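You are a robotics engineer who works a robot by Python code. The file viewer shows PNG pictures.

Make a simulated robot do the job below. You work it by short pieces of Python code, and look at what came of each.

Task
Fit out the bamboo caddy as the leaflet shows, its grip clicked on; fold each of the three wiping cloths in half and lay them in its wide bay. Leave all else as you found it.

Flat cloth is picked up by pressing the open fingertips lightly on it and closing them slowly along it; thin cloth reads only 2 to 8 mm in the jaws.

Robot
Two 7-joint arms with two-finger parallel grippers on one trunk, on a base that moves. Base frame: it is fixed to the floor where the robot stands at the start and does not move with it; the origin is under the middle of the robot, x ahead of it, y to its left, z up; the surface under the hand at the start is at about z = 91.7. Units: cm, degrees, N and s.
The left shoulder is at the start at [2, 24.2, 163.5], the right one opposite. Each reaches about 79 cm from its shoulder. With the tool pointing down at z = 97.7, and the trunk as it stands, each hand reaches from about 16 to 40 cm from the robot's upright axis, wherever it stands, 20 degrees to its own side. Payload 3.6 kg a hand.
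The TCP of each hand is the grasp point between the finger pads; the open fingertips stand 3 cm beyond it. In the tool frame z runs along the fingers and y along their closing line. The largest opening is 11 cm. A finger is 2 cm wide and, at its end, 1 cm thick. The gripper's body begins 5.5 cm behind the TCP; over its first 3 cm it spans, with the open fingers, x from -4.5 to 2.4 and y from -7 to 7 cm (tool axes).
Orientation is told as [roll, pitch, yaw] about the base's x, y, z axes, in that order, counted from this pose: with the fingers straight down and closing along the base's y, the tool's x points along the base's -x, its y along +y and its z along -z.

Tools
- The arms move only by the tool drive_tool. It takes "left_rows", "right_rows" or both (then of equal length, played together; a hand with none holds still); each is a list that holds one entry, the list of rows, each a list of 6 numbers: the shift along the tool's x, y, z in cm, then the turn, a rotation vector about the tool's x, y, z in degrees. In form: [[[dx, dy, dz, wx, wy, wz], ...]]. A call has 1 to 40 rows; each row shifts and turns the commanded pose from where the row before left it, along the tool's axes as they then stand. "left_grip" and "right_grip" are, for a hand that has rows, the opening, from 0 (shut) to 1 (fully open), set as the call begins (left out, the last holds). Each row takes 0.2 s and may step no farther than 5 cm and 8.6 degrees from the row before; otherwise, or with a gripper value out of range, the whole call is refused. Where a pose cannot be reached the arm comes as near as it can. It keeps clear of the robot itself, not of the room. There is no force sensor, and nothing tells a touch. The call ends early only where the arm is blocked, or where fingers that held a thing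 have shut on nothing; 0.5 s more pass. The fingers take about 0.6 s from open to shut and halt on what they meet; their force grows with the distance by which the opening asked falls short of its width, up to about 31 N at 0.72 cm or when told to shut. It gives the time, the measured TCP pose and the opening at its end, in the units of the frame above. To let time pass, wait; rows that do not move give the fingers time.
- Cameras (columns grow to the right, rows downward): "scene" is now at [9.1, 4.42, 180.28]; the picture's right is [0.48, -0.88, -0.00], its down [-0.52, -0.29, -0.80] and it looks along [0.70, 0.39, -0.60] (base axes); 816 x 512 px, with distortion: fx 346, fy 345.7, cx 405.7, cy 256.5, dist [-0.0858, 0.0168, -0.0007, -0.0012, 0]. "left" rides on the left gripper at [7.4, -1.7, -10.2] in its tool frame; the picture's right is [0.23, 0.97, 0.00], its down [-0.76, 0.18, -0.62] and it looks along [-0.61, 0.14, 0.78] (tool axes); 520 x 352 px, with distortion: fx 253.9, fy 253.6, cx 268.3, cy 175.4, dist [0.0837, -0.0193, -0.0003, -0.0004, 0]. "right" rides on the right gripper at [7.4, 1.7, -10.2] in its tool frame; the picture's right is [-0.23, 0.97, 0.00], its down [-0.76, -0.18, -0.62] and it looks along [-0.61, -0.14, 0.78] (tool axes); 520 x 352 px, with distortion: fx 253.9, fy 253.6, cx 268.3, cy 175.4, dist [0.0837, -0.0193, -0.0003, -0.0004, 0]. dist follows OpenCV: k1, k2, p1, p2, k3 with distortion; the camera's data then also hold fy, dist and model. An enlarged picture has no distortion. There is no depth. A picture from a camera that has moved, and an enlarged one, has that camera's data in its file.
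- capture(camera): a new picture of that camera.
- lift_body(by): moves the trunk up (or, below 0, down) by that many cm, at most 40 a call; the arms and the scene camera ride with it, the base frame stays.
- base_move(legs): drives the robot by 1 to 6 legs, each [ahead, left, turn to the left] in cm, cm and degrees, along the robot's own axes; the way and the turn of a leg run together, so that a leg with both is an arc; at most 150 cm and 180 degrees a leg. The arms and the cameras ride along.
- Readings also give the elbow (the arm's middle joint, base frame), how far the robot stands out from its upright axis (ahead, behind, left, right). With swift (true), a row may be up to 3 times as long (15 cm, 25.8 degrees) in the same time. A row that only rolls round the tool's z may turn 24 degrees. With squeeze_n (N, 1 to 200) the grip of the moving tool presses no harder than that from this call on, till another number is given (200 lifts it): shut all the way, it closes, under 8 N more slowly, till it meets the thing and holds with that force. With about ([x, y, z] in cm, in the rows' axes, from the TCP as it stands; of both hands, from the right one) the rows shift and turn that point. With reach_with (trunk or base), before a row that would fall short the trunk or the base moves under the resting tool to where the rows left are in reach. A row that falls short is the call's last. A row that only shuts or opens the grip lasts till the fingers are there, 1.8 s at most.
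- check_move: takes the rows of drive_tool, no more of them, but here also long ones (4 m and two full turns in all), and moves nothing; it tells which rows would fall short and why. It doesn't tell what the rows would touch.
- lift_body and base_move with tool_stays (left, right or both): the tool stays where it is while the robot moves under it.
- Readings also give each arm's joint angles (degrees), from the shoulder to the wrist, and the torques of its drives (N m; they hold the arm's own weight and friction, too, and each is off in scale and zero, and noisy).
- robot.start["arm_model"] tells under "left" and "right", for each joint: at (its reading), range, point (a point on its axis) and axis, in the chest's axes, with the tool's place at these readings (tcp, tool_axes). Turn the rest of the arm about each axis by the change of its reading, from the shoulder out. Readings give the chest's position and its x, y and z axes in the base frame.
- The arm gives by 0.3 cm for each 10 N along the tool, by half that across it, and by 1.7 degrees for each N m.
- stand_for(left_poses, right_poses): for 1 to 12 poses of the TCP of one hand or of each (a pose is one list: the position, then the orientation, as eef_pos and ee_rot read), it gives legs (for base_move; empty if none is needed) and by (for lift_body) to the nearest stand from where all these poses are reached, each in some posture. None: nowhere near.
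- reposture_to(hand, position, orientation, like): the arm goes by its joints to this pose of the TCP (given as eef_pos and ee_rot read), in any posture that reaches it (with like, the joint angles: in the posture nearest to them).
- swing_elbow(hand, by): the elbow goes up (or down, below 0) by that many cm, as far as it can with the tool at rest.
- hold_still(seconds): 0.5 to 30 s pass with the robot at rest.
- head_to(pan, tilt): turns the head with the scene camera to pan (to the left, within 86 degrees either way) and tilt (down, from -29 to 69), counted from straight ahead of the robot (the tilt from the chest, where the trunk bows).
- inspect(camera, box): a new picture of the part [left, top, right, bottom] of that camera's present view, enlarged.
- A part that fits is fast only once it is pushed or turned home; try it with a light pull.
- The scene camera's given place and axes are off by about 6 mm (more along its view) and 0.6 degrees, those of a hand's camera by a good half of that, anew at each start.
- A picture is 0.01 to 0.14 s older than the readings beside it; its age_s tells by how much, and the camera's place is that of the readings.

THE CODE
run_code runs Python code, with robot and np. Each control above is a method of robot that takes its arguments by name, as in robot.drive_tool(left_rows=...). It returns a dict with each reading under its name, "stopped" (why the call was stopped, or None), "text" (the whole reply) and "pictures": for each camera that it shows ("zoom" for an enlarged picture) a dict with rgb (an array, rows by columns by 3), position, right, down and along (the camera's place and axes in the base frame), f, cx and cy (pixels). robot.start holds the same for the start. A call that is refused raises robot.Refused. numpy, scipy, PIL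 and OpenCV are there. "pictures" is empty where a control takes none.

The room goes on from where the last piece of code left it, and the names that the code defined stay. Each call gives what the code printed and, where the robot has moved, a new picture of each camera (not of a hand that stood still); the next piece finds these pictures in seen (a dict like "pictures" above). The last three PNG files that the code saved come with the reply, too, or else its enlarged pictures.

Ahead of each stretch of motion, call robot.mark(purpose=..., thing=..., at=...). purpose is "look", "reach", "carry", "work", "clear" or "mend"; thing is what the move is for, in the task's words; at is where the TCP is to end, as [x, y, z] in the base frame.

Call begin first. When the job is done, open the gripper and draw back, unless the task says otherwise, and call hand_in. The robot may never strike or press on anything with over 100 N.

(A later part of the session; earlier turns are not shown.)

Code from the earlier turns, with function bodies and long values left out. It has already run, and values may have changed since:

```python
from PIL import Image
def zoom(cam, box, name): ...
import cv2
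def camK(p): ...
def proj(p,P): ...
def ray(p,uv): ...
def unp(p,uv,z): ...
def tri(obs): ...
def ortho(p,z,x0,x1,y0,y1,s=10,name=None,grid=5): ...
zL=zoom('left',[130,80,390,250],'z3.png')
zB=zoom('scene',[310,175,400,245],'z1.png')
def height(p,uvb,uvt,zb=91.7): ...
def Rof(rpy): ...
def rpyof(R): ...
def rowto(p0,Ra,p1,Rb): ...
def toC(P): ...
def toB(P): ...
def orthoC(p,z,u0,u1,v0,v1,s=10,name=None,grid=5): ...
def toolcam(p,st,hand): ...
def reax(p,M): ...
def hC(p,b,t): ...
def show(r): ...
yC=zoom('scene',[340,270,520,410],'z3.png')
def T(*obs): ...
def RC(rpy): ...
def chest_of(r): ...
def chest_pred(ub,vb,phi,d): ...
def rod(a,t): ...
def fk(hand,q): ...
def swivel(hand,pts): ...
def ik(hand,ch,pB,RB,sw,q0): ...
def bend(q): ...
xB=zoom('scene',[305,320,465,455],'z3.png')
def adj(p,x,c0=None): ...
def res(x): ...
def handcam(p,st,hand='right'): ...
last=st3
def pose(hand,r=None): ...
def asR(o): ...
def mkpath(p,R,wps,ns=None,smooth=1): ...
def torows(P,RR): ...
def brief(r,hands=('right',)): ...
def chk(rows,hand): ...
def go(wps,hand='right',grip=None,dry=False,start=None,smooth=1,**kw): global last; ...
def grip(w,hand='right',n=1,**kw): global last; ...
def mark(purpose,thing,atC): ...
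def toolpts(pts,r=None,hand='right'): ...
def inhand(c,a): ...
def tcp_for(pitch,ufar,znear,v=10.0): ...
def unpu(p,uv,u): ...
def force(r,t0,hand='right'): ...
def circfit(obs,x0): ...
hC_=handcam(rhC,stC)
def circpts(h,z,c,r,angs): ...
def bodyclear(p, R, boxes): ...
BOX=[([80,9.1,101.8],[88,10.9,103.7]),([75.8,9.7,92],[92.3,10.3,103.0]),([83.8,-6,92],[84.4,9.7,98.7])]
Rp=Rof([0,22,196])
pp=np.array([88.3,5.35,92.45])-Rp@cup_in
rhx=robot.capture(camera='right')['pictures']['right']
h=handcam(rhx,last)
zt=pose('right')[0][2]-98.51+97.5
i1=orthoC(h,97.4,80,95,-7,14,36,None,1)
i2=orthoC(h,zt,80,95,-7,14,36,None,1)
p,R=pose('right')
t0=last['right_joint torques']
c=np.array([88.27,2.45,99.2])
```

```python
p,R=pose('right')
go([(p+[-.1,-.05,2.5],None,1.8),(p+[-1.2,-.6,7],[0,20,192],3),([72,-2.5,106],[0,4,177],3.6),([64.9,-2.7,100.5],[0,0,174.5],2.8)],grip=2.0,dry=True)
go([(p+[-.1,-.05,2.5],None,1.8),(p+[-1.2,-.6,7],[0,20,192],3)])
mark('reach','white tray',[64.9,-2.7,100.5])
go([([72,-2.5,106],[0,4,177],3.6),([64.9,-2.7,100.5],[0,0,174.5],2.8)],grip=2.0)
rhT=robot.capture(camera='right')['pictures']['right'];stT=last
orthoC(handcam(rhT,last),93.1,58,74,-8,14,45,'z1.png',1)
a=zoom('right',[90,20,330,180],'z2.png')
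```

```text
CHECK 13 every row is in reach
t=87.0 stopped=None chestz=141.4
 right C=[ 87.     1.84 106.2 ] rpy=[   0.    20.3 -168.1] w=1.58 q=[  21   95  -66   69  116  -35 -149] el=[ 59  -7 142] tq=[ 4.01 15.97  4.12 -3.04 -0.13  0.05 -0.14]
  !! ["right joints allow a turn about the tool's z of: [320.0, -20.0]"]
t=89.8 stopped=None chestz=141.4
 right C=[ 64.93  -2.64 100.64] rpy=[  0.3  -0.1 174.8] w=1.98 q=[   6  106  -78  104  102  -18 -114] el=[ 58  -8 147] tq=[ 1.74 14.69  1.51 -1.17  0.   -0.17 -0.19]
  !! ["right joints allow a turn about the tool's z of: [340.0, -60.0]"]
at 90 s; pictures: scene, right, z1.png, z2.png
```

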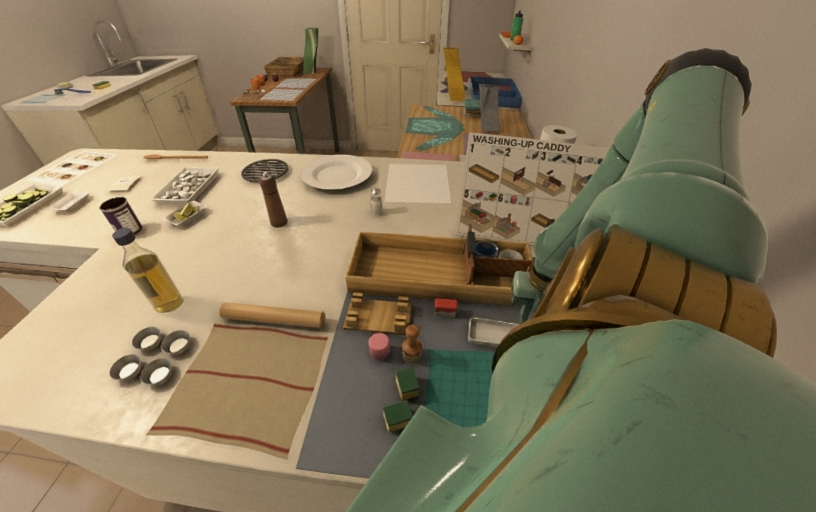

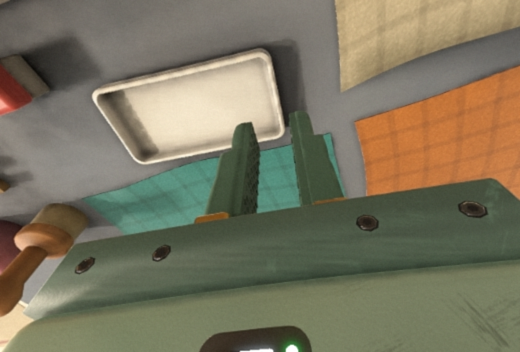

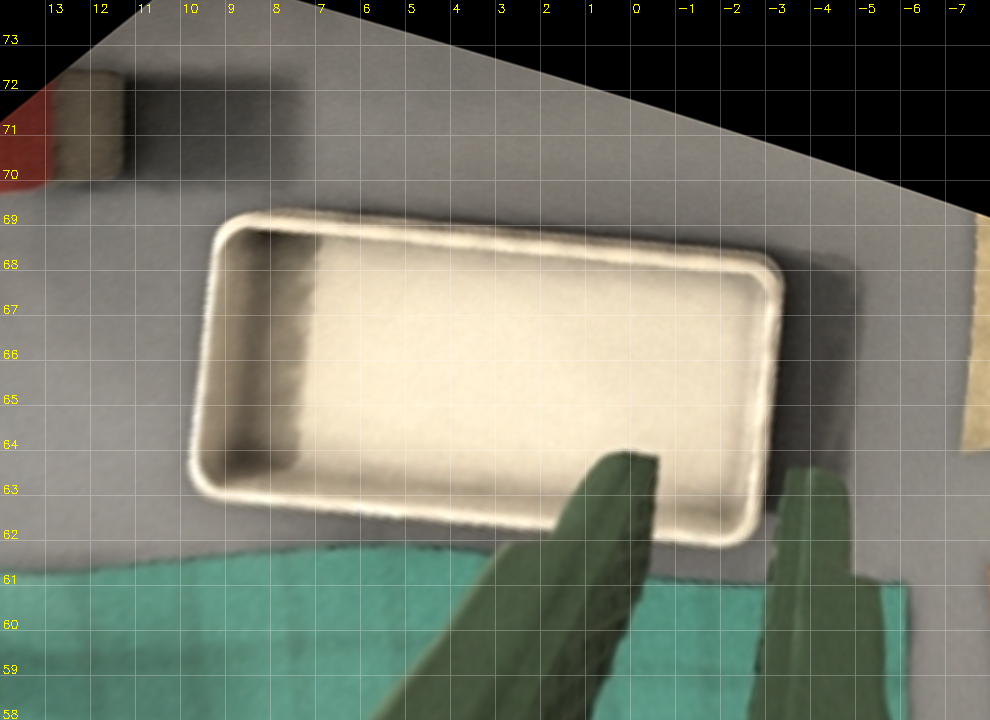

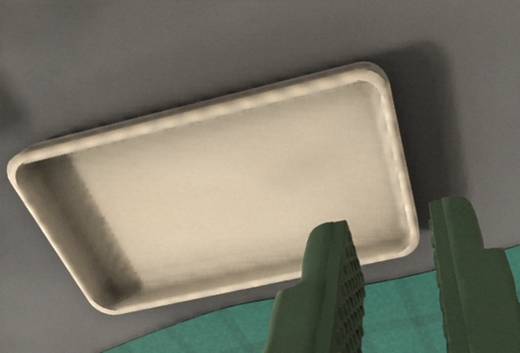

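```python
t0=last['right_joint torques']
mark('reach','white tray',[65.03,-2.97,95.1])
go([([65.03,-2.97,97],[0,0,174.8],2),([65.03,-2.97,95.1],None,1.0)]);print(force(last,t0))
a=zoom('right',[40,0,400,230],'z1.png')
```

```text
t=91.0 stopped=None chestz=141.4
 right C=[65.01 -2.97 95.  ] rpy=[ -0.3  -0.4 174.8] w=1.98 q=[   5   96  -79   95  101  -17 -116] el=[ 59  -8 142] tq=[ 0.65 15.15  1.49 -0.74 -0.11 -0.01 -0.15]
  !! ["right joints allow a turn about the tool's z of: [290.0, -60.0]"]
(array([-1.52, -0.73,  2.44]), 0.44636341381862144)
at 91 s; pictures: scene, right, z1.png
```

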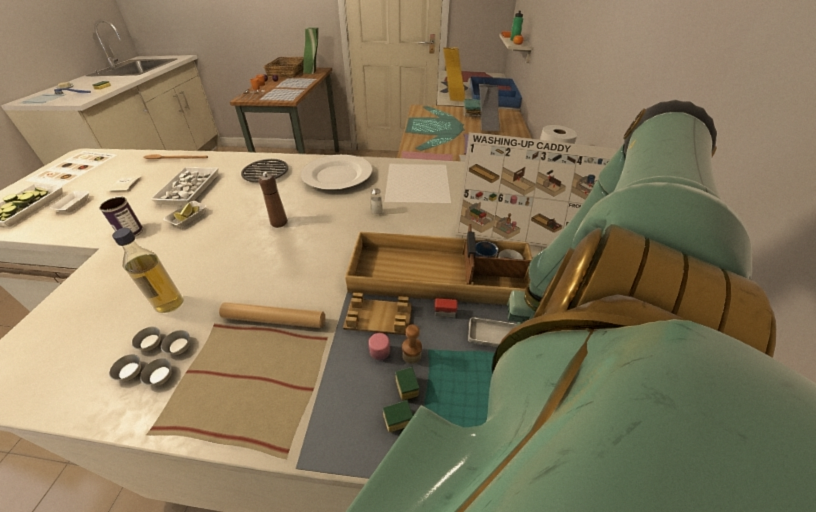

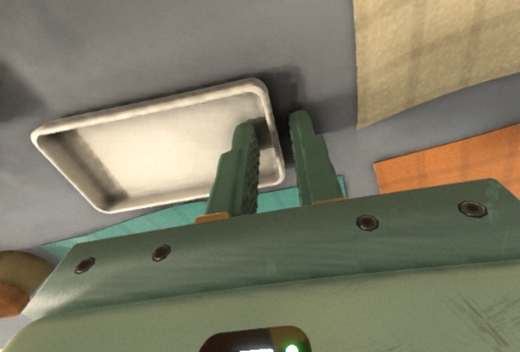

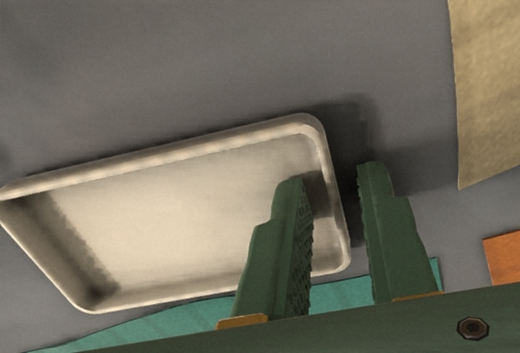

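```python
rhT2=robot.capture(camera='right')['pictures']['right'];stT2=last
h1=handcam(rhT,stT);h2=handcam(rhT2,stT2)
rows_=[]
for z in (91.4,91.8,92.8,93.2):
    a=orthoC(h1,z,60,71,-12,12,20,None,0);b=orthoC(h2,z,60,71,-12,12,20,None,0)
    ga=cv2.cvtColor(a,cv2.COLOR_RGB2GRAY);gb=cv2.cvtColor(b,cv2.COLOR_RGB2GRAY)
    rows_.append(np.dstack([ga,gb,gb]))
Image.fromarray(cv2.resize(np.vstack([np.hstack(rows_[:2]),np.hstack(rows_[2:])]),None,fx=1.3,fy=1.3)).save('z1.png')
print(T((h1,(341.5,92.5)),(h2,(357.5,128.5))),T((h1,(355,121)),(h2,(373,163))))
```

```text
(array([62.77, -7.83, 90.62]), [0.01, 0.01]) (array([60.38, -8.39, 91.44]), [0.02, 0.02])
at 91 s; pictures: z1.png
```

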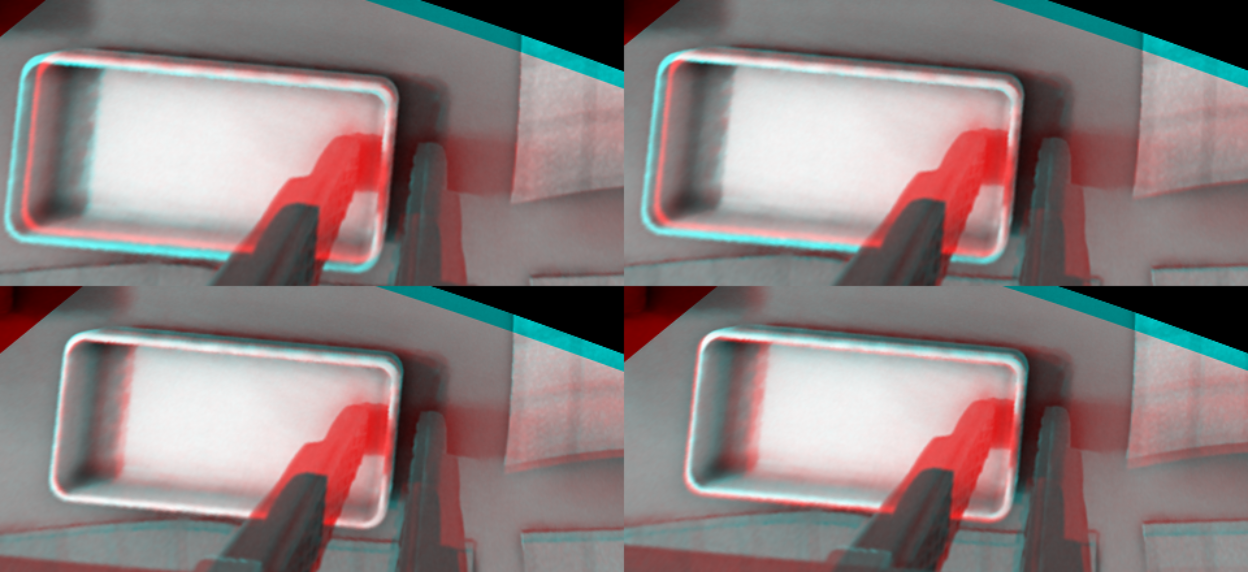

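```python
grip(0)
p,R=pose('right')
tray_c=np.array([65.58,3.3,91.7]);tray_in=R.T@(tray_c-p);print(tray_in)
Rp=Rof([0,0,180]);pp=np.array([79.8,2.5,92.45])-Rp@tray_in;print(pp)
mark('carry','white tray',pp)
go([(p+[0,0,2.5],None,1.0)])
a=zoom('right',[20,0,400,260],'z1.png')
b=zoom('scene',[440,270,540,350],'z2.png')
```

```text
t=91.6 stopped=None chestz=141.4
 right C=[65.04 -2.98 95.1 ] rpy=[ -0.2  -0.4 174.8] w=0.19 q=[   5   96  -79   95  101  -17 -116] el=[ 59  -8 142] tq=[ 1.6  14.09  1.48 -1.22 -0.09 -0.12 -0.1 ]
  !! ["right joints allow a turn about the tool's z of: [290.0, -60.0]"]
[-0.01 -6.3   3.42]
[79.81 -3.8  95.87]
t=92.7 stopped=None chestz=141.4
 right C=[65.06 -3.   97.57] rpy=[ -0.2  -0.4 174.7] w=0.19 q=[   5  101  -79   99  103  -17 -117] el=[ 58  -8 144] tq=[ 1.84 15.19  1.64 -1.25 -0.01 -0.18 -0.17]
  !! ["right joints allow a turn about the tool's z of: [340.0, -60.0]"]
at 93 s; pictures: scene, right, z1.png, z2.png
```

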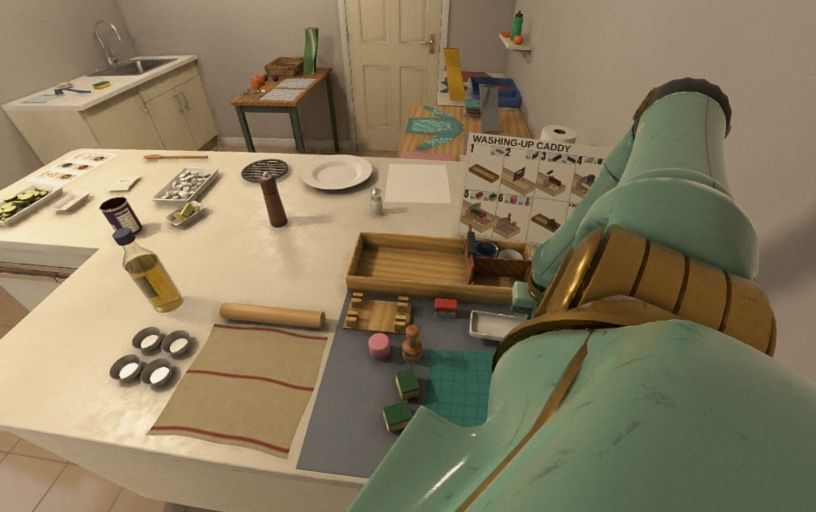

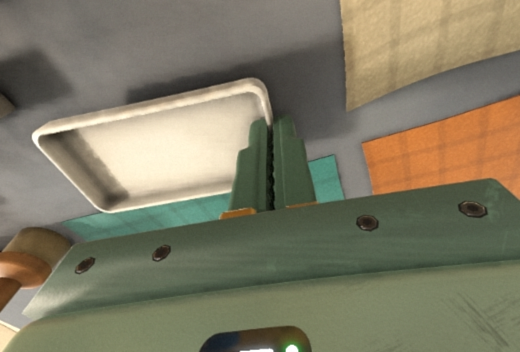

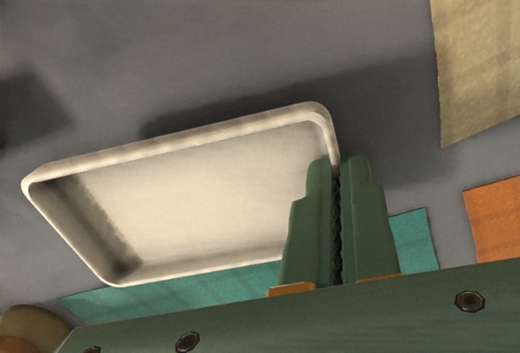

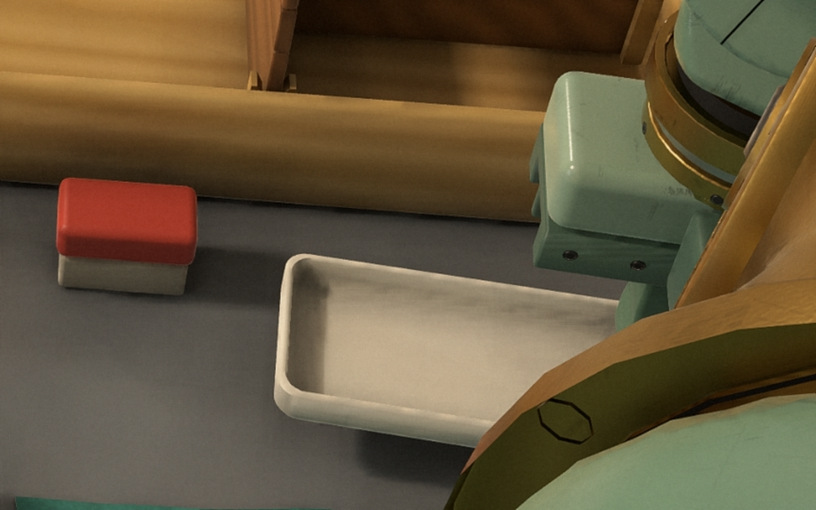

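```python
p,R=pose('right')
go([([67,-3.8,102.8],[0,0,178],2.6),([77,-4.2,103],Rp,2.8),([79.8,-3.9,102.6],Rp,1.6)])
rhx=robot.capture(camera='right')['pictures']['right']
h=handcam(rhx,last)
zt=pose('right')[0][2]-95.1+92.95
i1=orthoC(h,97.4,73,87,-8,13,38,None,1);i2=orthoC(h,zt,73,87,-8,13,38,None,1)
Image.fromarray(np.vstack([i1,i2])).save('z1.png')
a=zoom('scene',[450,225,550,305],'z2.png')
```

```text
t=94.8 stopped=None chestz=141.4
 right C=[ 79.79  -3.91 102.59] rpy=[  0.    0.3 179.7] w=0.19 q=[  24   95  -80   66  140  -51 -150] el=[ 59  -8 141] tq=[ 2.8  16.34  3.56 -3.02 -0.11 -0.03 -0.09]
  !! ["right joints allow a turn about the tool's z of: [320.0, -20.0]"]
at 95 s; pictures: scene, right, z1.png, z2.png
```

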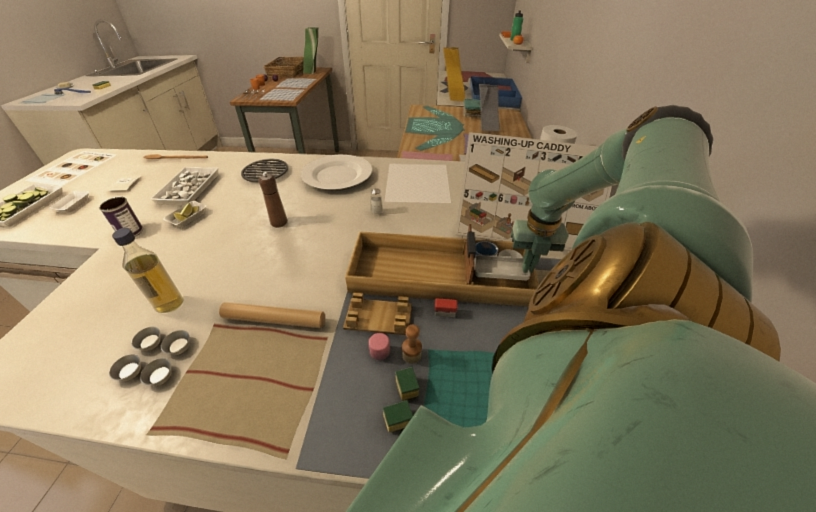

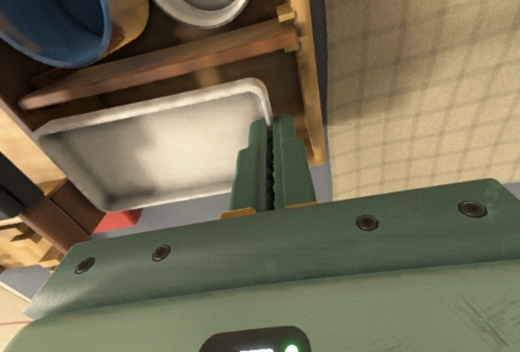

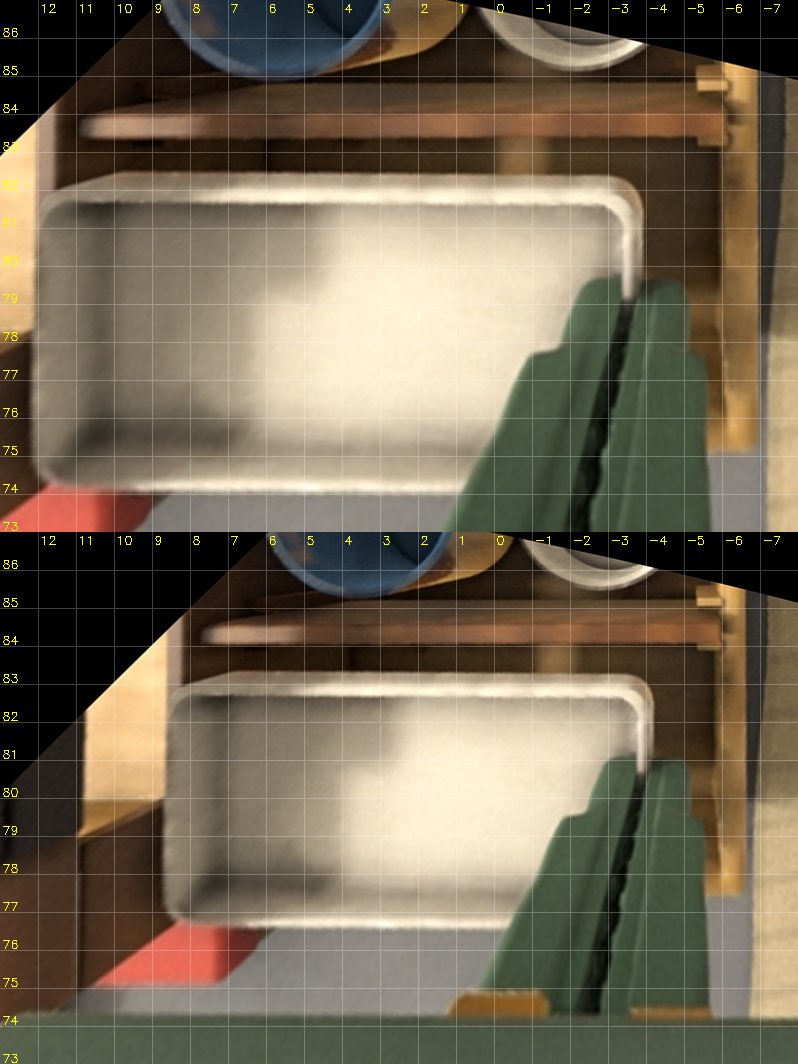

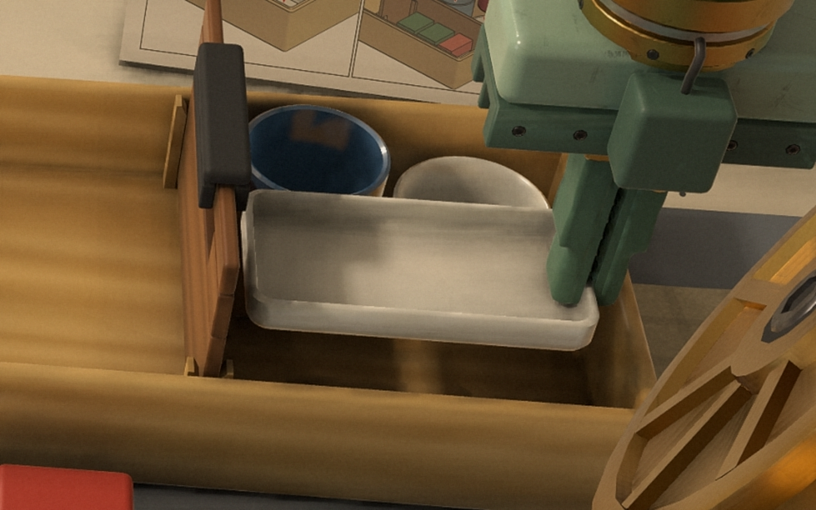

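```python
p,R=pose('right');t0=last['right_joint torques']
c=np.array([79.78,-3.7,95.85])
go([([79.78,-3.7,101],Rp,1.6),([79.78,-3.7,97],Rp,1.5),(c,None,.6)]);print(force(last,t0))
mark('clear','white tray',[79.5,-3.7,104])
grip(1.0)
b=zoom('right',[20,0,400,260],'z1.png')
```

```text
t=96.6 stopped=None chestz=141.4
 right C=[79.77 -3.75 96.19] rpy=[  -0.1   -0.2 -179.8] w=0.19 q=[  22   83  -80   52  144  -49 -157] el=[ 59  -5 135] tq=[ 2.92 13.29  1.79 -2.37 -0.16 -0.14 -0.08]
  !! ["right joints allow a turn about the tool's z of: [330.0, -10.0]"]
(array([ 0.9 , -0.03, -7.32]), -6.4487099010294395)
t=97.1 stopped=None chestz=141.4
 right C=[79.71 -3.72 96.08] rpy=[  -0.2   -0.2 -179.8] w=0.96 q=[  22   83  -80   52  144  -49 -157] el=[ 59  -5 135] tq=[ 2.64 14.23  1.96 -3.29 -0.12  0.11 -0.16]
  !! ["right joints allow a turn about the tool's z of: [330.0, -10.0]"]
at 97 s; pictures: scene, right, z1.png
```

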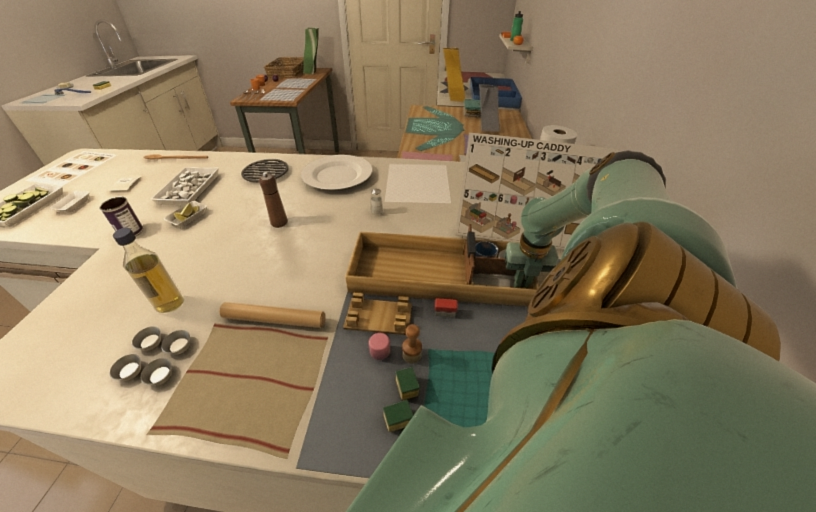

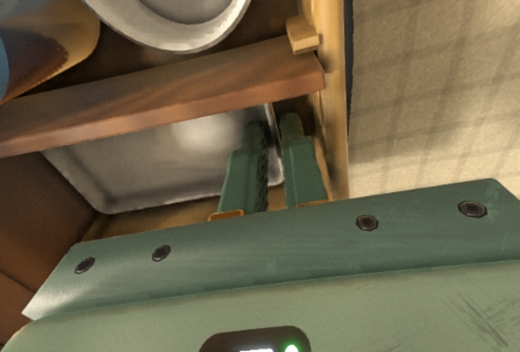

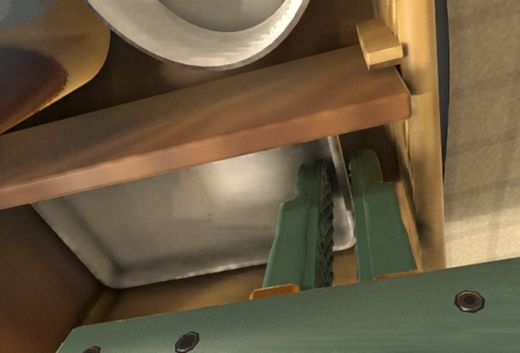

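```python
p,R=pose('right')
go([(p+[0,0.05,2.5],None,1.6),(p+[0,.1,7],None,3)],start=(c,Rp))
a=zoom('scene',[450,225,550,305],'z2.png')
mark('reach','red sponge',[71.2,15.2,101.5])
go([([72,3,104],[0,0,140],3),([71.0,14,103],[0,0,95],3),([71.2,15.2,101.5],[0,0,90],2)],grip=4.2)
rhR=robot.capture(camera='right')['pictures']['right'];stR=last
orthoC(handcam(rhR,last),94.7,64,80,8,24,45,'z1.png',1);
```

```text
t=98.4 stopped=None chestz=141.4
 right C=[ 79.65  -3.63 103.16] rpy=[   0.     0.1 -179.8] w=0.96 q=[  23   95  -78   67  139  -51 -149] el=[ 59  -8 142] tq=[ 2.78 15.94  3.28 -3.54 -0.05 -0.16 -0.17]
  !! ["right joints allow a turn about the tool's z of: [320.0, -20.0]"]
t=101.5 stopped=None chestz=141.4
 right C=[ 71.27  15.24 101.48] rpy=[ 0.4  0.3 89.7] w=4.19 q=[ 16  85 -50  91 101 -66  -5] el=[ 59  -5 137] tq=[ 5.47 13.99  5.25  0.12 -0.13 -0.07 -0.15]
  !! ["right joints allow a turn about the tool's z of: [170.0, -160.0]"]
at 101 s; pictures: scene, right, z2.png, z1.png
```

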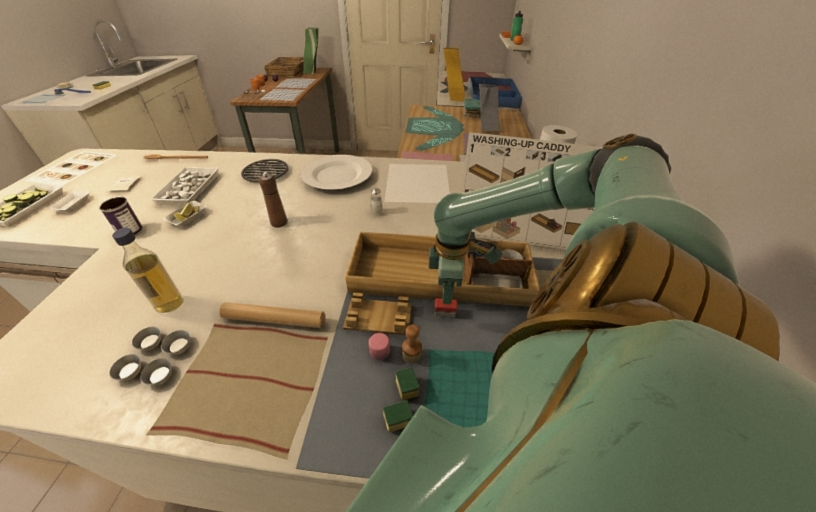

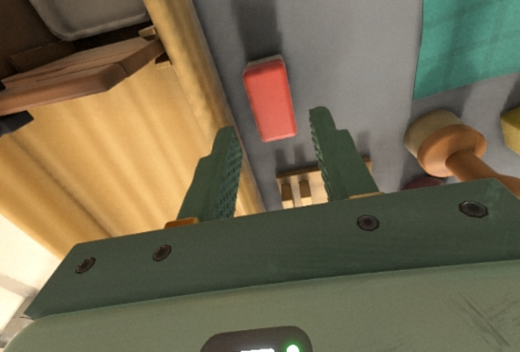

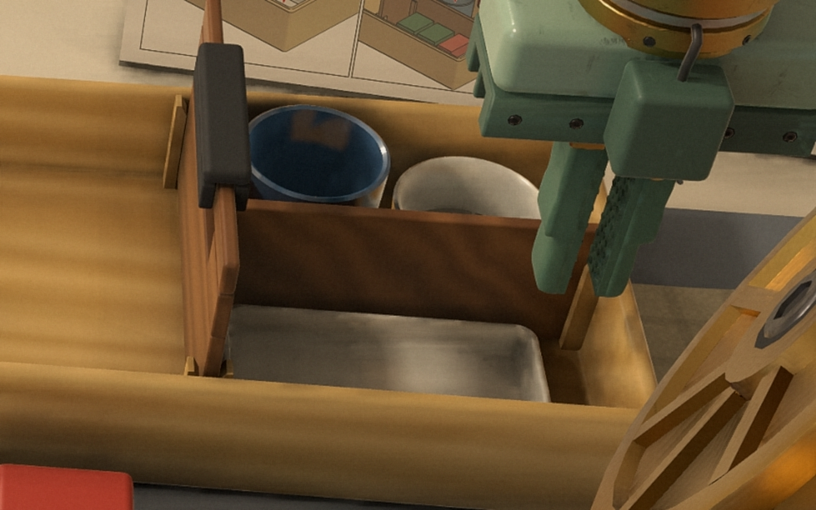

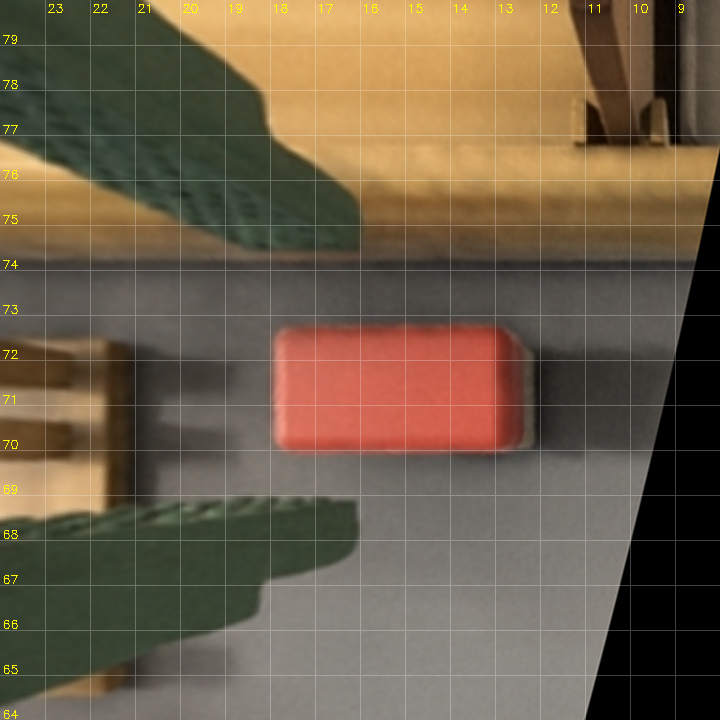

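```python
mark('reach','red sponge',[71.33,15.3,96.2])
go([([71.33,15.3,100.3],[0,0,90],.6),([71.33,15.3,96.2],None,1.4)],grip=3.6)
grip(0,squeeze_n=14)
a=zoom('right',[170,30,430,220],'z1.png')
p,R=pose('right')
mark('carry','red sponge',[79.75,-1.5,97.4])
Rp=Rof([0,0,180])
go([(p+[-.1,0,3],None,1.6),(p+[-.3,-1.5,7.3],[0,0,102],3),([71.5,3,104],[0,0,150],3),([79.75,-1.5,103.6],Rp,2.6)])
rhx=robot.capture(camera='right')['pictures']['right']
h=handcam(rhx,last)
zt=pose('right')[0][2]-96.2+94.6
i1=orthoC(h,94.0,73,87,-8,13,38,None,1);i2=orthoC(h,zt,73,87,-8,13,38,None,1)
Image.fromarray(np.vstack([i1,i2])).save('z2.png')
```

```text
t=103.0 stopped=None chestz=141.4
 right C=[71.31 15.27 96.16] rpy=[-0.  -0.2 90.2] w=3.56 q=[ 15  77 -51  83  96 -61  -9] el=[ 59  -4 133] tq=[ 5.47 13.78  5.11  0.34 -0.11 -0.01 -0.1 ]
  !! ["right joints allow a turn about the tool's z of: [180.0, -160.0]"]
t=104.4 stopped=None chestz=141.4
 right C=[71.32 15.27 96.13] rpy=[ 0.1 -0.2 90.2] w=2.73 q=[ 15  77 -51  83  96 -62  -9] el=[ 59  -4 133] tq=[ 5.77 13.31  5.19  0.22 -0.04 -0.12 -0.13]
  !! ["right joints allow a turn about the tool's z of: [180.0, -160.0]"]
t=107.9 stopped=None chestz=141.4
 right C=[ 79.67  -1.44 103.62] rpy=[  0.2   0.1 179.8] w=2.73 q=[  21   95  -72   69  134  -53 -143] el=[ 59  -7 142] tq=[ 2.68 16.7   3.9  -2.84 -0.13 -0.02 -0.14]
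  !! ["right joints allow a turn about the tool's z of: [320.0, -30.0]"]
at 108 s; pictures: scene, right, z1.png, z2.png
```

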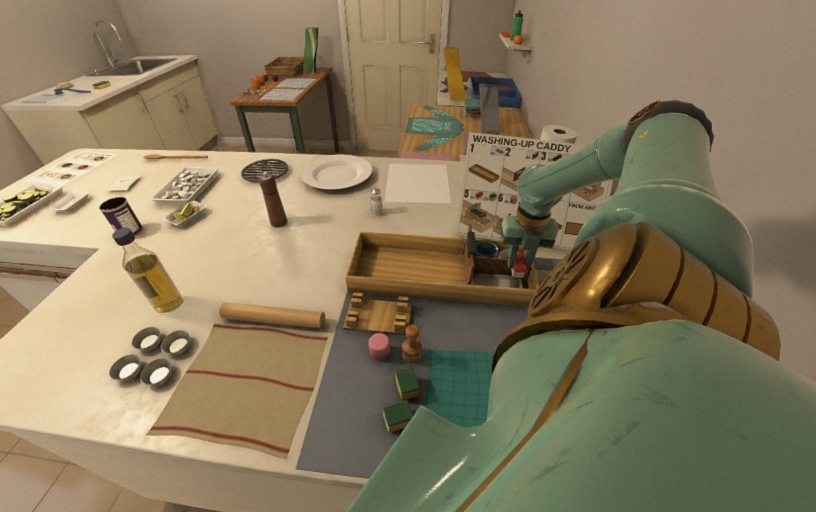

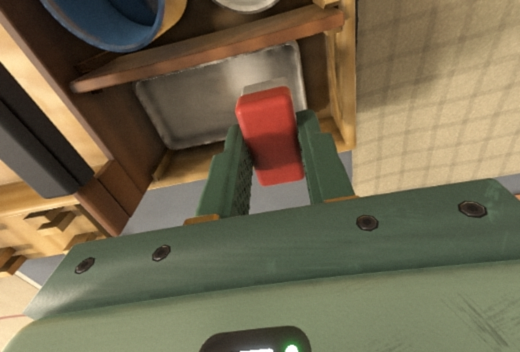

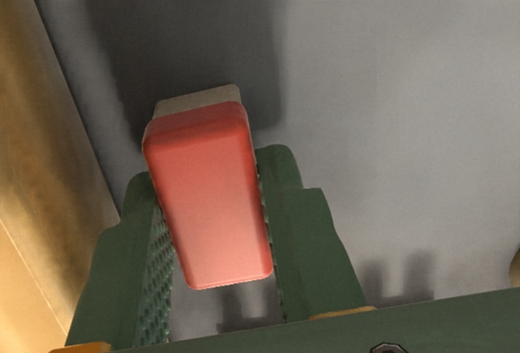

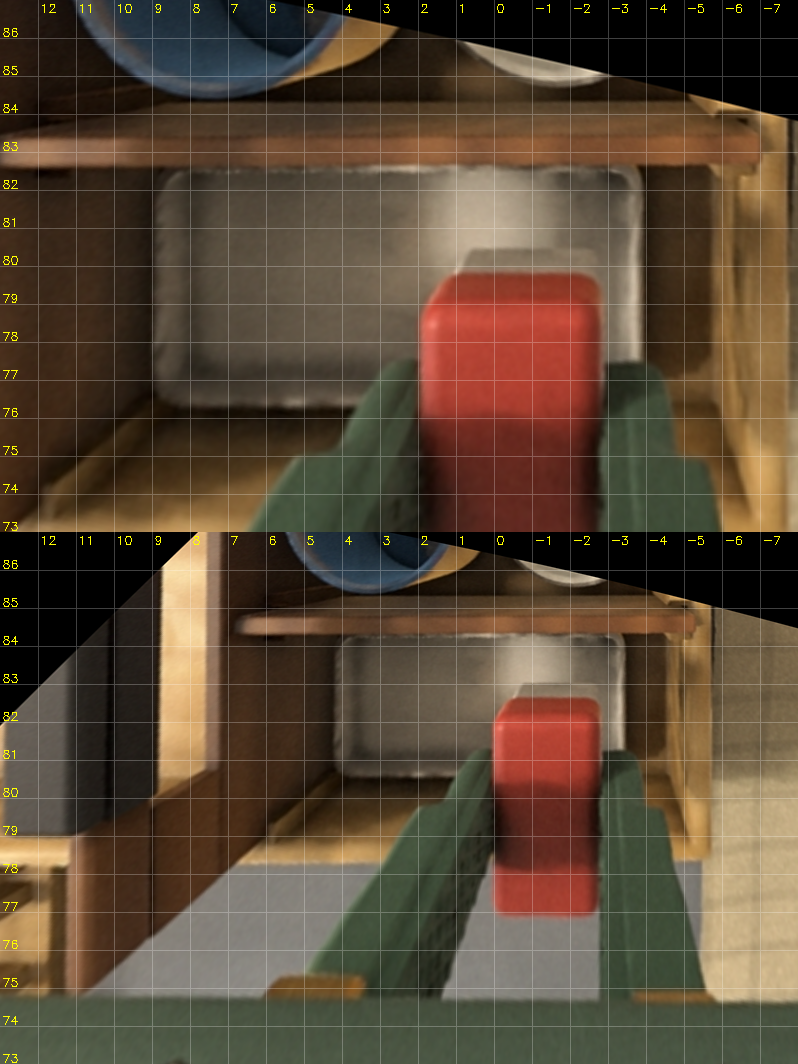

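```python
p,R=pose('right');t0=last['right_joint torques']
c=np.array([79.58,-1.6,97.25])
go([([79.58,-1.6,98.4],Rp,1.7),(c,None,.6)]);print(force(last,t0))
mark('clear','red sponge',[79.5,-1.6,104])
grip(3.6,squeeze_n=200)
b=zoom('right',[120,20,400,220],'z1.png')
```

```text
t=109.4 stopped=None chestz=141.4
 right C=[79.63 -1.65 97.59] rpy=[  -0.3    0.2 -179.8] w=2.73 q=[  20   85  -74   58  136  -50 -150] el=[ 59  -6 137] tq=[ 2.97 13.1   2.45 -2.17 -0.03 -0.02 -0.11]
  !! ["right joints allow a turn about the tool's z of: [320.0, -20.0]"]
(array([ 1.67,  0.98, -8.38]), -7.082217617508338)
t=110.0 stopped=None chestz=141.4
 right C=[79.64 -1.64 97.29] rpy=[  -0.3    0.  -179.8] w=3.63 q=[  19   85  -74   58  136  -50 -150] el=[ 59  -6 137] tq=[ 3.81 15.74  2.88 -2.53 -0.12  0.01 -0.13]
  !! ["right joints allow a turn about the tool's z of: [320.0, -20.0]"]
at 110 s; pictures: scene, right, z1.png
```

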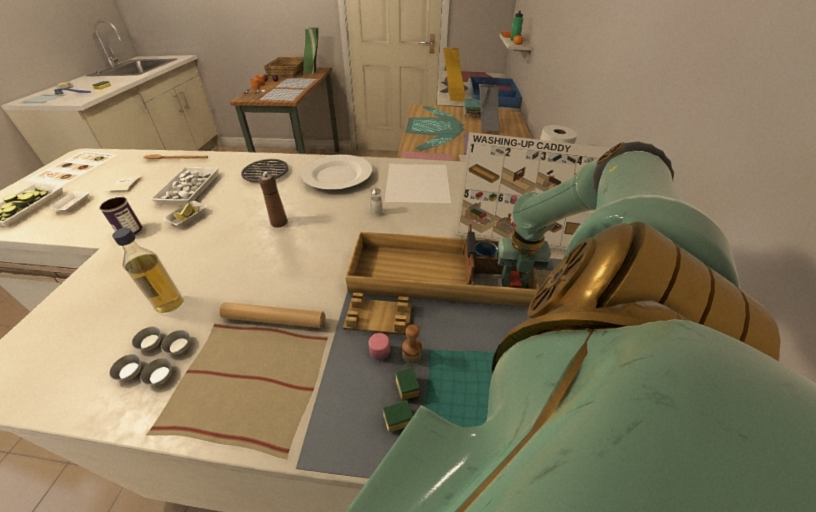

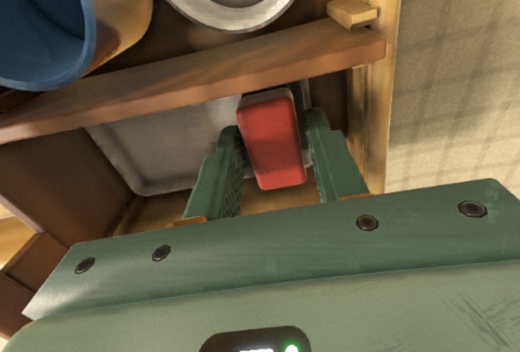

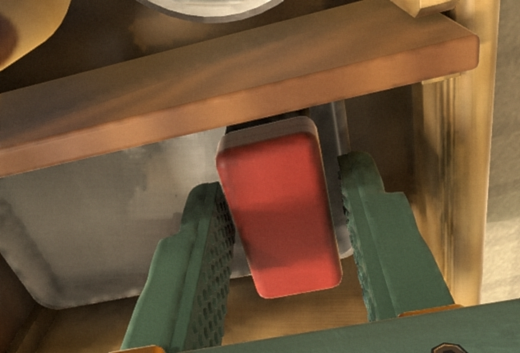

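```python
P=toC(unp(hC_,proj(hC_,toB([[53.5,22.3,96.8],[49.65,20.65,96.8],[48.45,23.6,96.8],[52.3,25.3,96.8]])),95.0));print(P,P.mean(0))
sa=P.mean(0)
p,R=pose('right')
go([(p+[0,0,2.5],None,1.8),(p+[-.3,0,6.5],None,3)])
Rg=Rof([0,-18,113.2])
pg=np.array([sa[0],sa[1],94.2])-2.2*Rg[:,2]
mark('reach','green sponge',pg)
go([([68,5,105.5],[0,-6,158],3.8),([53,19.5,104.5],[0,-16,118],3.8),(pg+[0,0,5],Rg,2.5)],grip=5.8)
rhS=robot.capture(camera='right')['pictures']['right'];stS=last
orthoC(handcam(rhS,last),95.0,40,62,14,34,40,'z1.png',1);print(pg)
```

```text
[[53.86 21.61 95.  ]
 [49.64 19.8  95.  ]
 [48.32 23.03 95.  ]
 [52.54 24.89 95.  ]] [51.09 22.33 95.  ]
t=111.4 stopped=None chestz=141.4
 right C=[ 79.29  -1.63 103.79] rpy=[  -0.3    0.1 -179.8] w=3.63 q=[  20   96  -72   70  135  -51 -144] el=[ 59  -8 142] tq=[ 3.38 15.67  3.42 -3.18  0.   -0.17 -0.22]
  !! ["right joints allow a turn about the tool's z of: [320.0, -30.0]"]
t=114.4 stopped=None chestz=141.5
 right C=[ 51.32  21.71 101.23] rpy=[ -0.  -18.  113.3] w=5.83 q=[ 11  86 -58 125  67 -44   7] el=[ 59  -6 137] tq=[ 4.44  9.94  4.16  2.26 -0.01  0.06 -0.19]
  !! ["right joints allow a turn about the tool's z of: [160.0, -180.0]"]
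[51.36 21.71 96.29]
at 114 s; pictures: scene, right, z1.png
```

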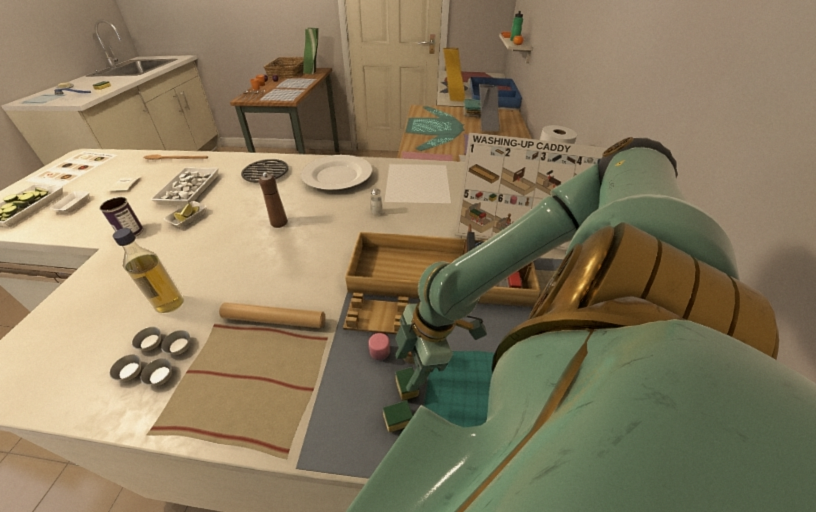

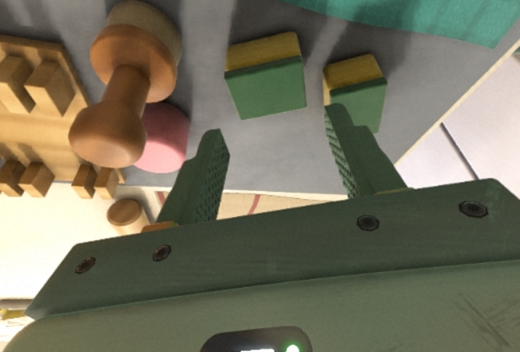

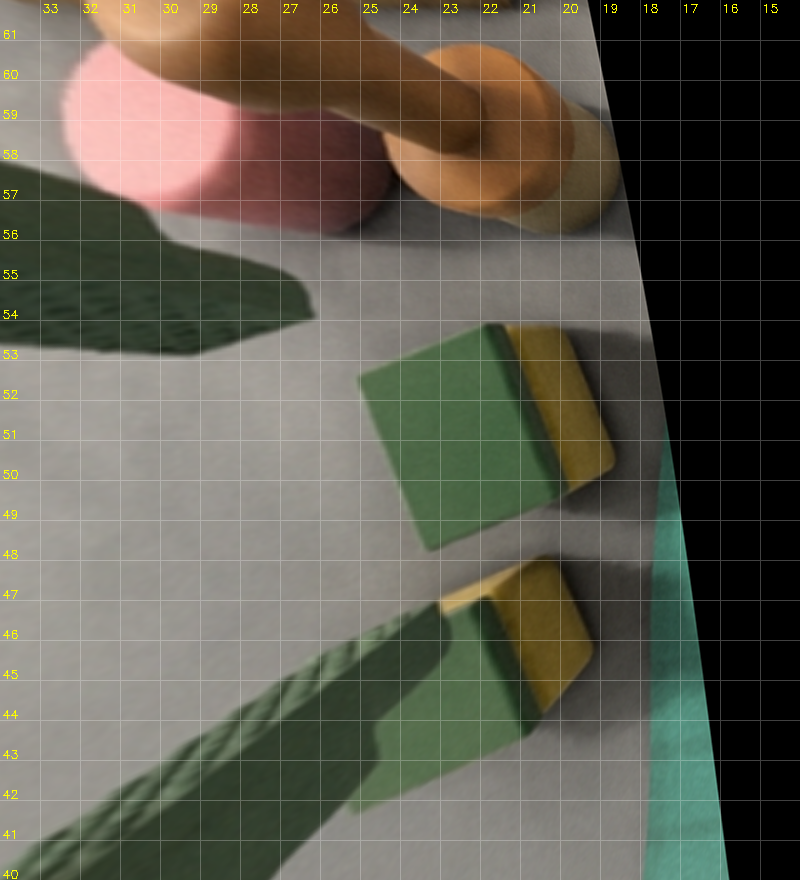

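```python
Rg=Rof([0,-18,112]);sa=np.array([51.07,22.45,94.3])
pg=sa-2.2*Rg[:,2]
mark('reach','green sponge',pg)
go([(pg+[0,0,3.6],Rg,.7),(pg,Rg,1.2)],grip=5.4)
a=zoom('right',[130,20,430,220],'z1.png')
grip(0,squeeze_n=12)
p,R=pose('right');sp_in=R.T@(np.array([sa[0],sa[1],91.7])-p);print(sp_in)
Rp=Rof([0,-18,90]);pp=np.array([79.45,6.3,93.1])-Rp@sp_in;print(pp,bodyclear(pp,Rp,BOX))
mark('carry','green sponge',pp)
go([(p+[0,0,3],None,1.6),(p+[1,-2,8.5],[0,-18,109],3),([66,7,105.5],[0,-18,95],3.6),([76,4.6,105],Rp,3.3),(pp+[0,-.2,6.2],Rp,2)])
rhx=robot.capture(camera='right')['pictures']['right']
h=handcam(rhx,last)
zt=pose('right')[0][2]-p[2]+95.1
i1=orthoC(h,96.0,73,87,-8,13,38,None,1);i2=orthoC(h,zt,73,87,-8,13,38,None,1)
Image.fromarray(np.vstack([i1,i2])).save('z2.png')
a=zoom('scene',[450,225,550,305],'z3.png')
```

```text
t=115.8 stopped=None chestz=141.5
 right C=[51.3  21.79 96.39] rpy=[  0.1 -18.  112.1] w=5.42 q=[  9  79 -59 117  62 -41   6] el=[ 59  -5 133] tq=[ 4.11  9.99  3.92  2.3  -0.13  0.23 -0.18]
  !! ["right joints allow a turn about the tool's z of: [170.0, -180.0]"]
t=116.9 stopped=None chestz=141.5
 right C=[51.3  21.8  96.41] rpy=[  0.1 -18.  112.1] w=4.77 q=[  9  79 -59 117  62 -41   6] el=[ 59  -5 133] tq=[ 4.53  9.82  3.99  2.54  0.05  0.22 -0.16]
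  !! ["right joints allow a turn about the tool's z of: [170.0, -180.0]"]
[ 0.8  -0.04  4.69]
[79.41  5.61 97.81] [1.17, 2.08, 3.6]
t=120.6 stopped=None chestz=141.5
 right C=[ 79.37   5.39 104.06] rpy=[  0. -18.  90.] w=4.77 q=[ 37  94 -85  70 153 -48 -70] el=[ 59  -8 141] tq=[ 2.66 14.18  3.89 -2.21  0.06  0.   -0.1 ]
  !! ["right joints allow a turn about the tool's z of: [240.0, -100.0]"]
at 121 s; pictures: scene, right, z1.png, z2.png, z3.png
```

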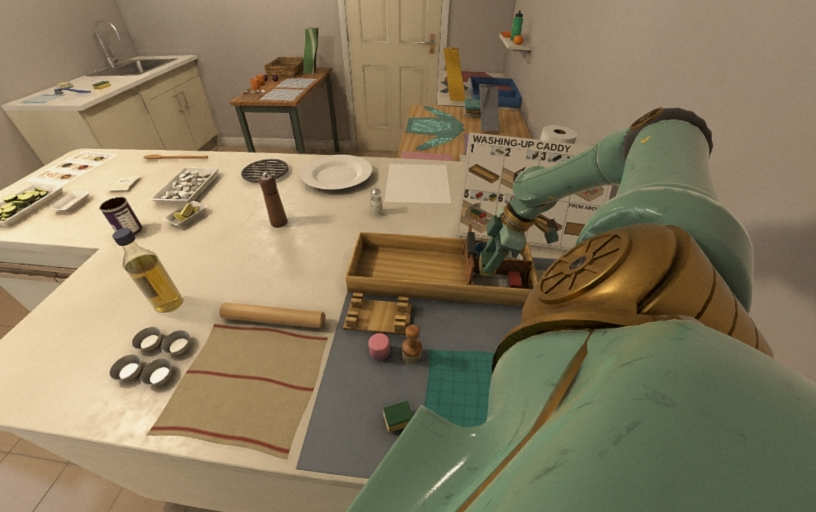

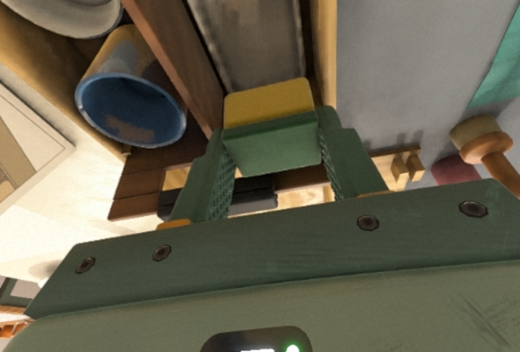

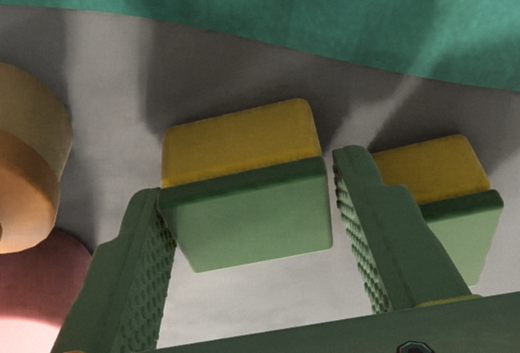

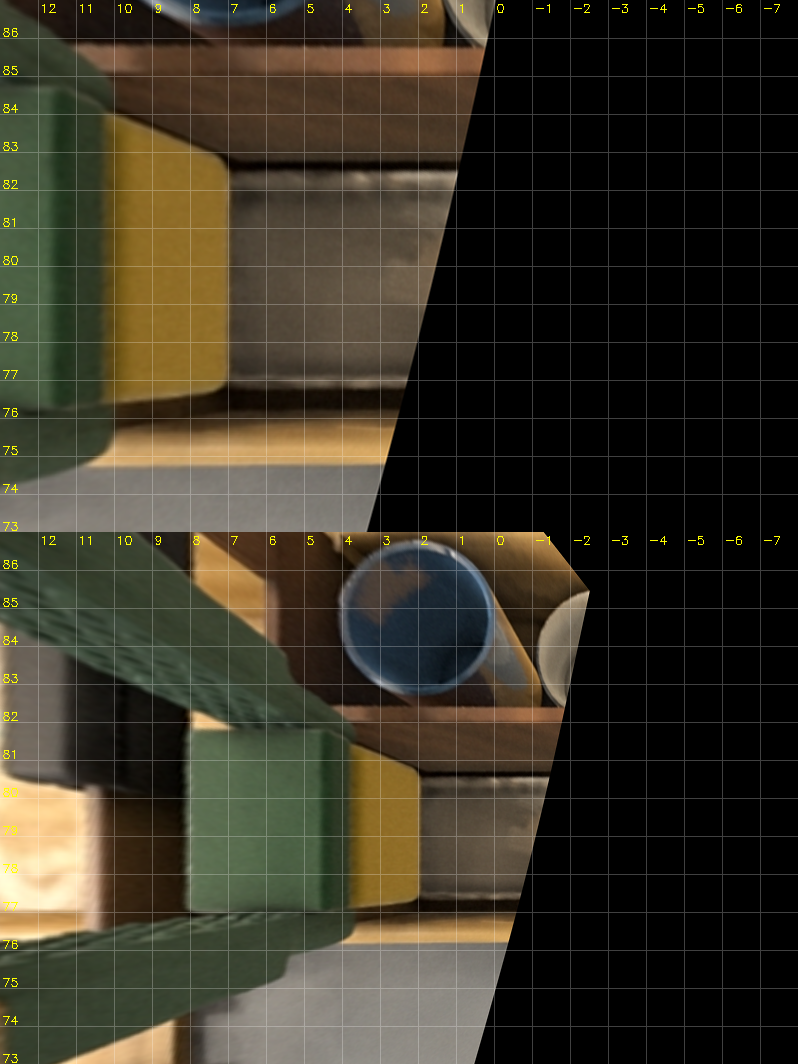

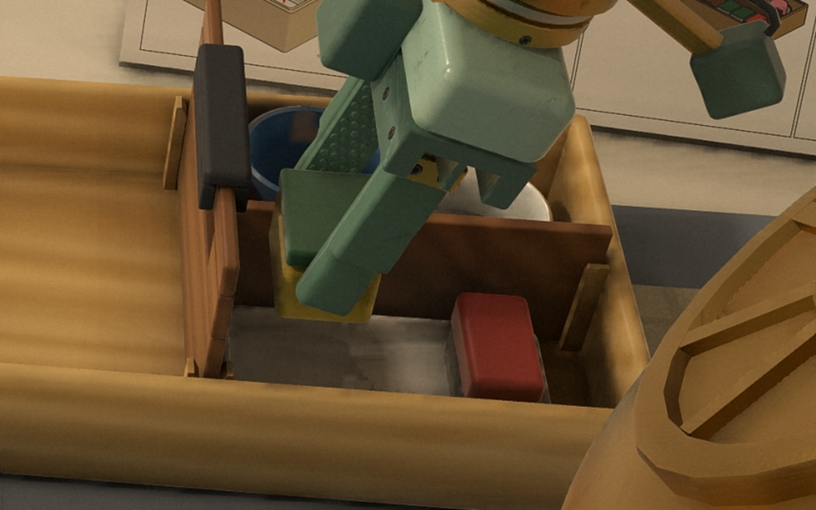

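```python
p,R=pose('right');t0=last['right_joint torques']
c=np.array([79.7,5.42,98.1])
go([([79.7,5.42,102.5],Rp,1.5),([79.7,5.42,99.2],Rp,1.3),(c,None,.55)]);print(force(last,t0))
mark('clear','green sponge',[79.7,5.2,105])
grip(5.2,squeeze_n=200);print(force(last,t0))
b=zoom('right',[120,20,400,220],'z1.png')
a=zoom('scene',[450,225,550,305],'z3.png')
```

```text
t=122.4 stopped=None chestz=141.5
 right C=[79.78  5.37 98.13] rpy=[ -0.1 -18.   89.9] w=4.77 q=[ 33  84 -88  58 162 -46 -80] el=[ 59  -5 136] tq=[ 3.97 14.58  3.1  -2.52  0.05  0.   -0.12]
  !! ["right joints allow a turn about the tool's z of: [250.0, -90.0]"]
(array([0.57, 0.05, 0.77]), 1.3258887271879105)
t=123.2 stopped=None chestz=141.5
 right C=[79.72  5.37 98.12] rpy=[ -0.  -18.   89.9] w=5.15 q=[ 33  84 -88  58 162 -46 -79] el=[ 59  -5 136] tq=[ 4.35 14.72  3.31 -2.88  0.11 -0.11 -0.12]
  !! ["right joints allow a turn about the tool's z of: [250.0, -90.0]"]
(array([1.33, 0.28, 0.95]), 2.2399212635823353)
at 123 s; pictures: scene, right, z1.png, z3.png
```

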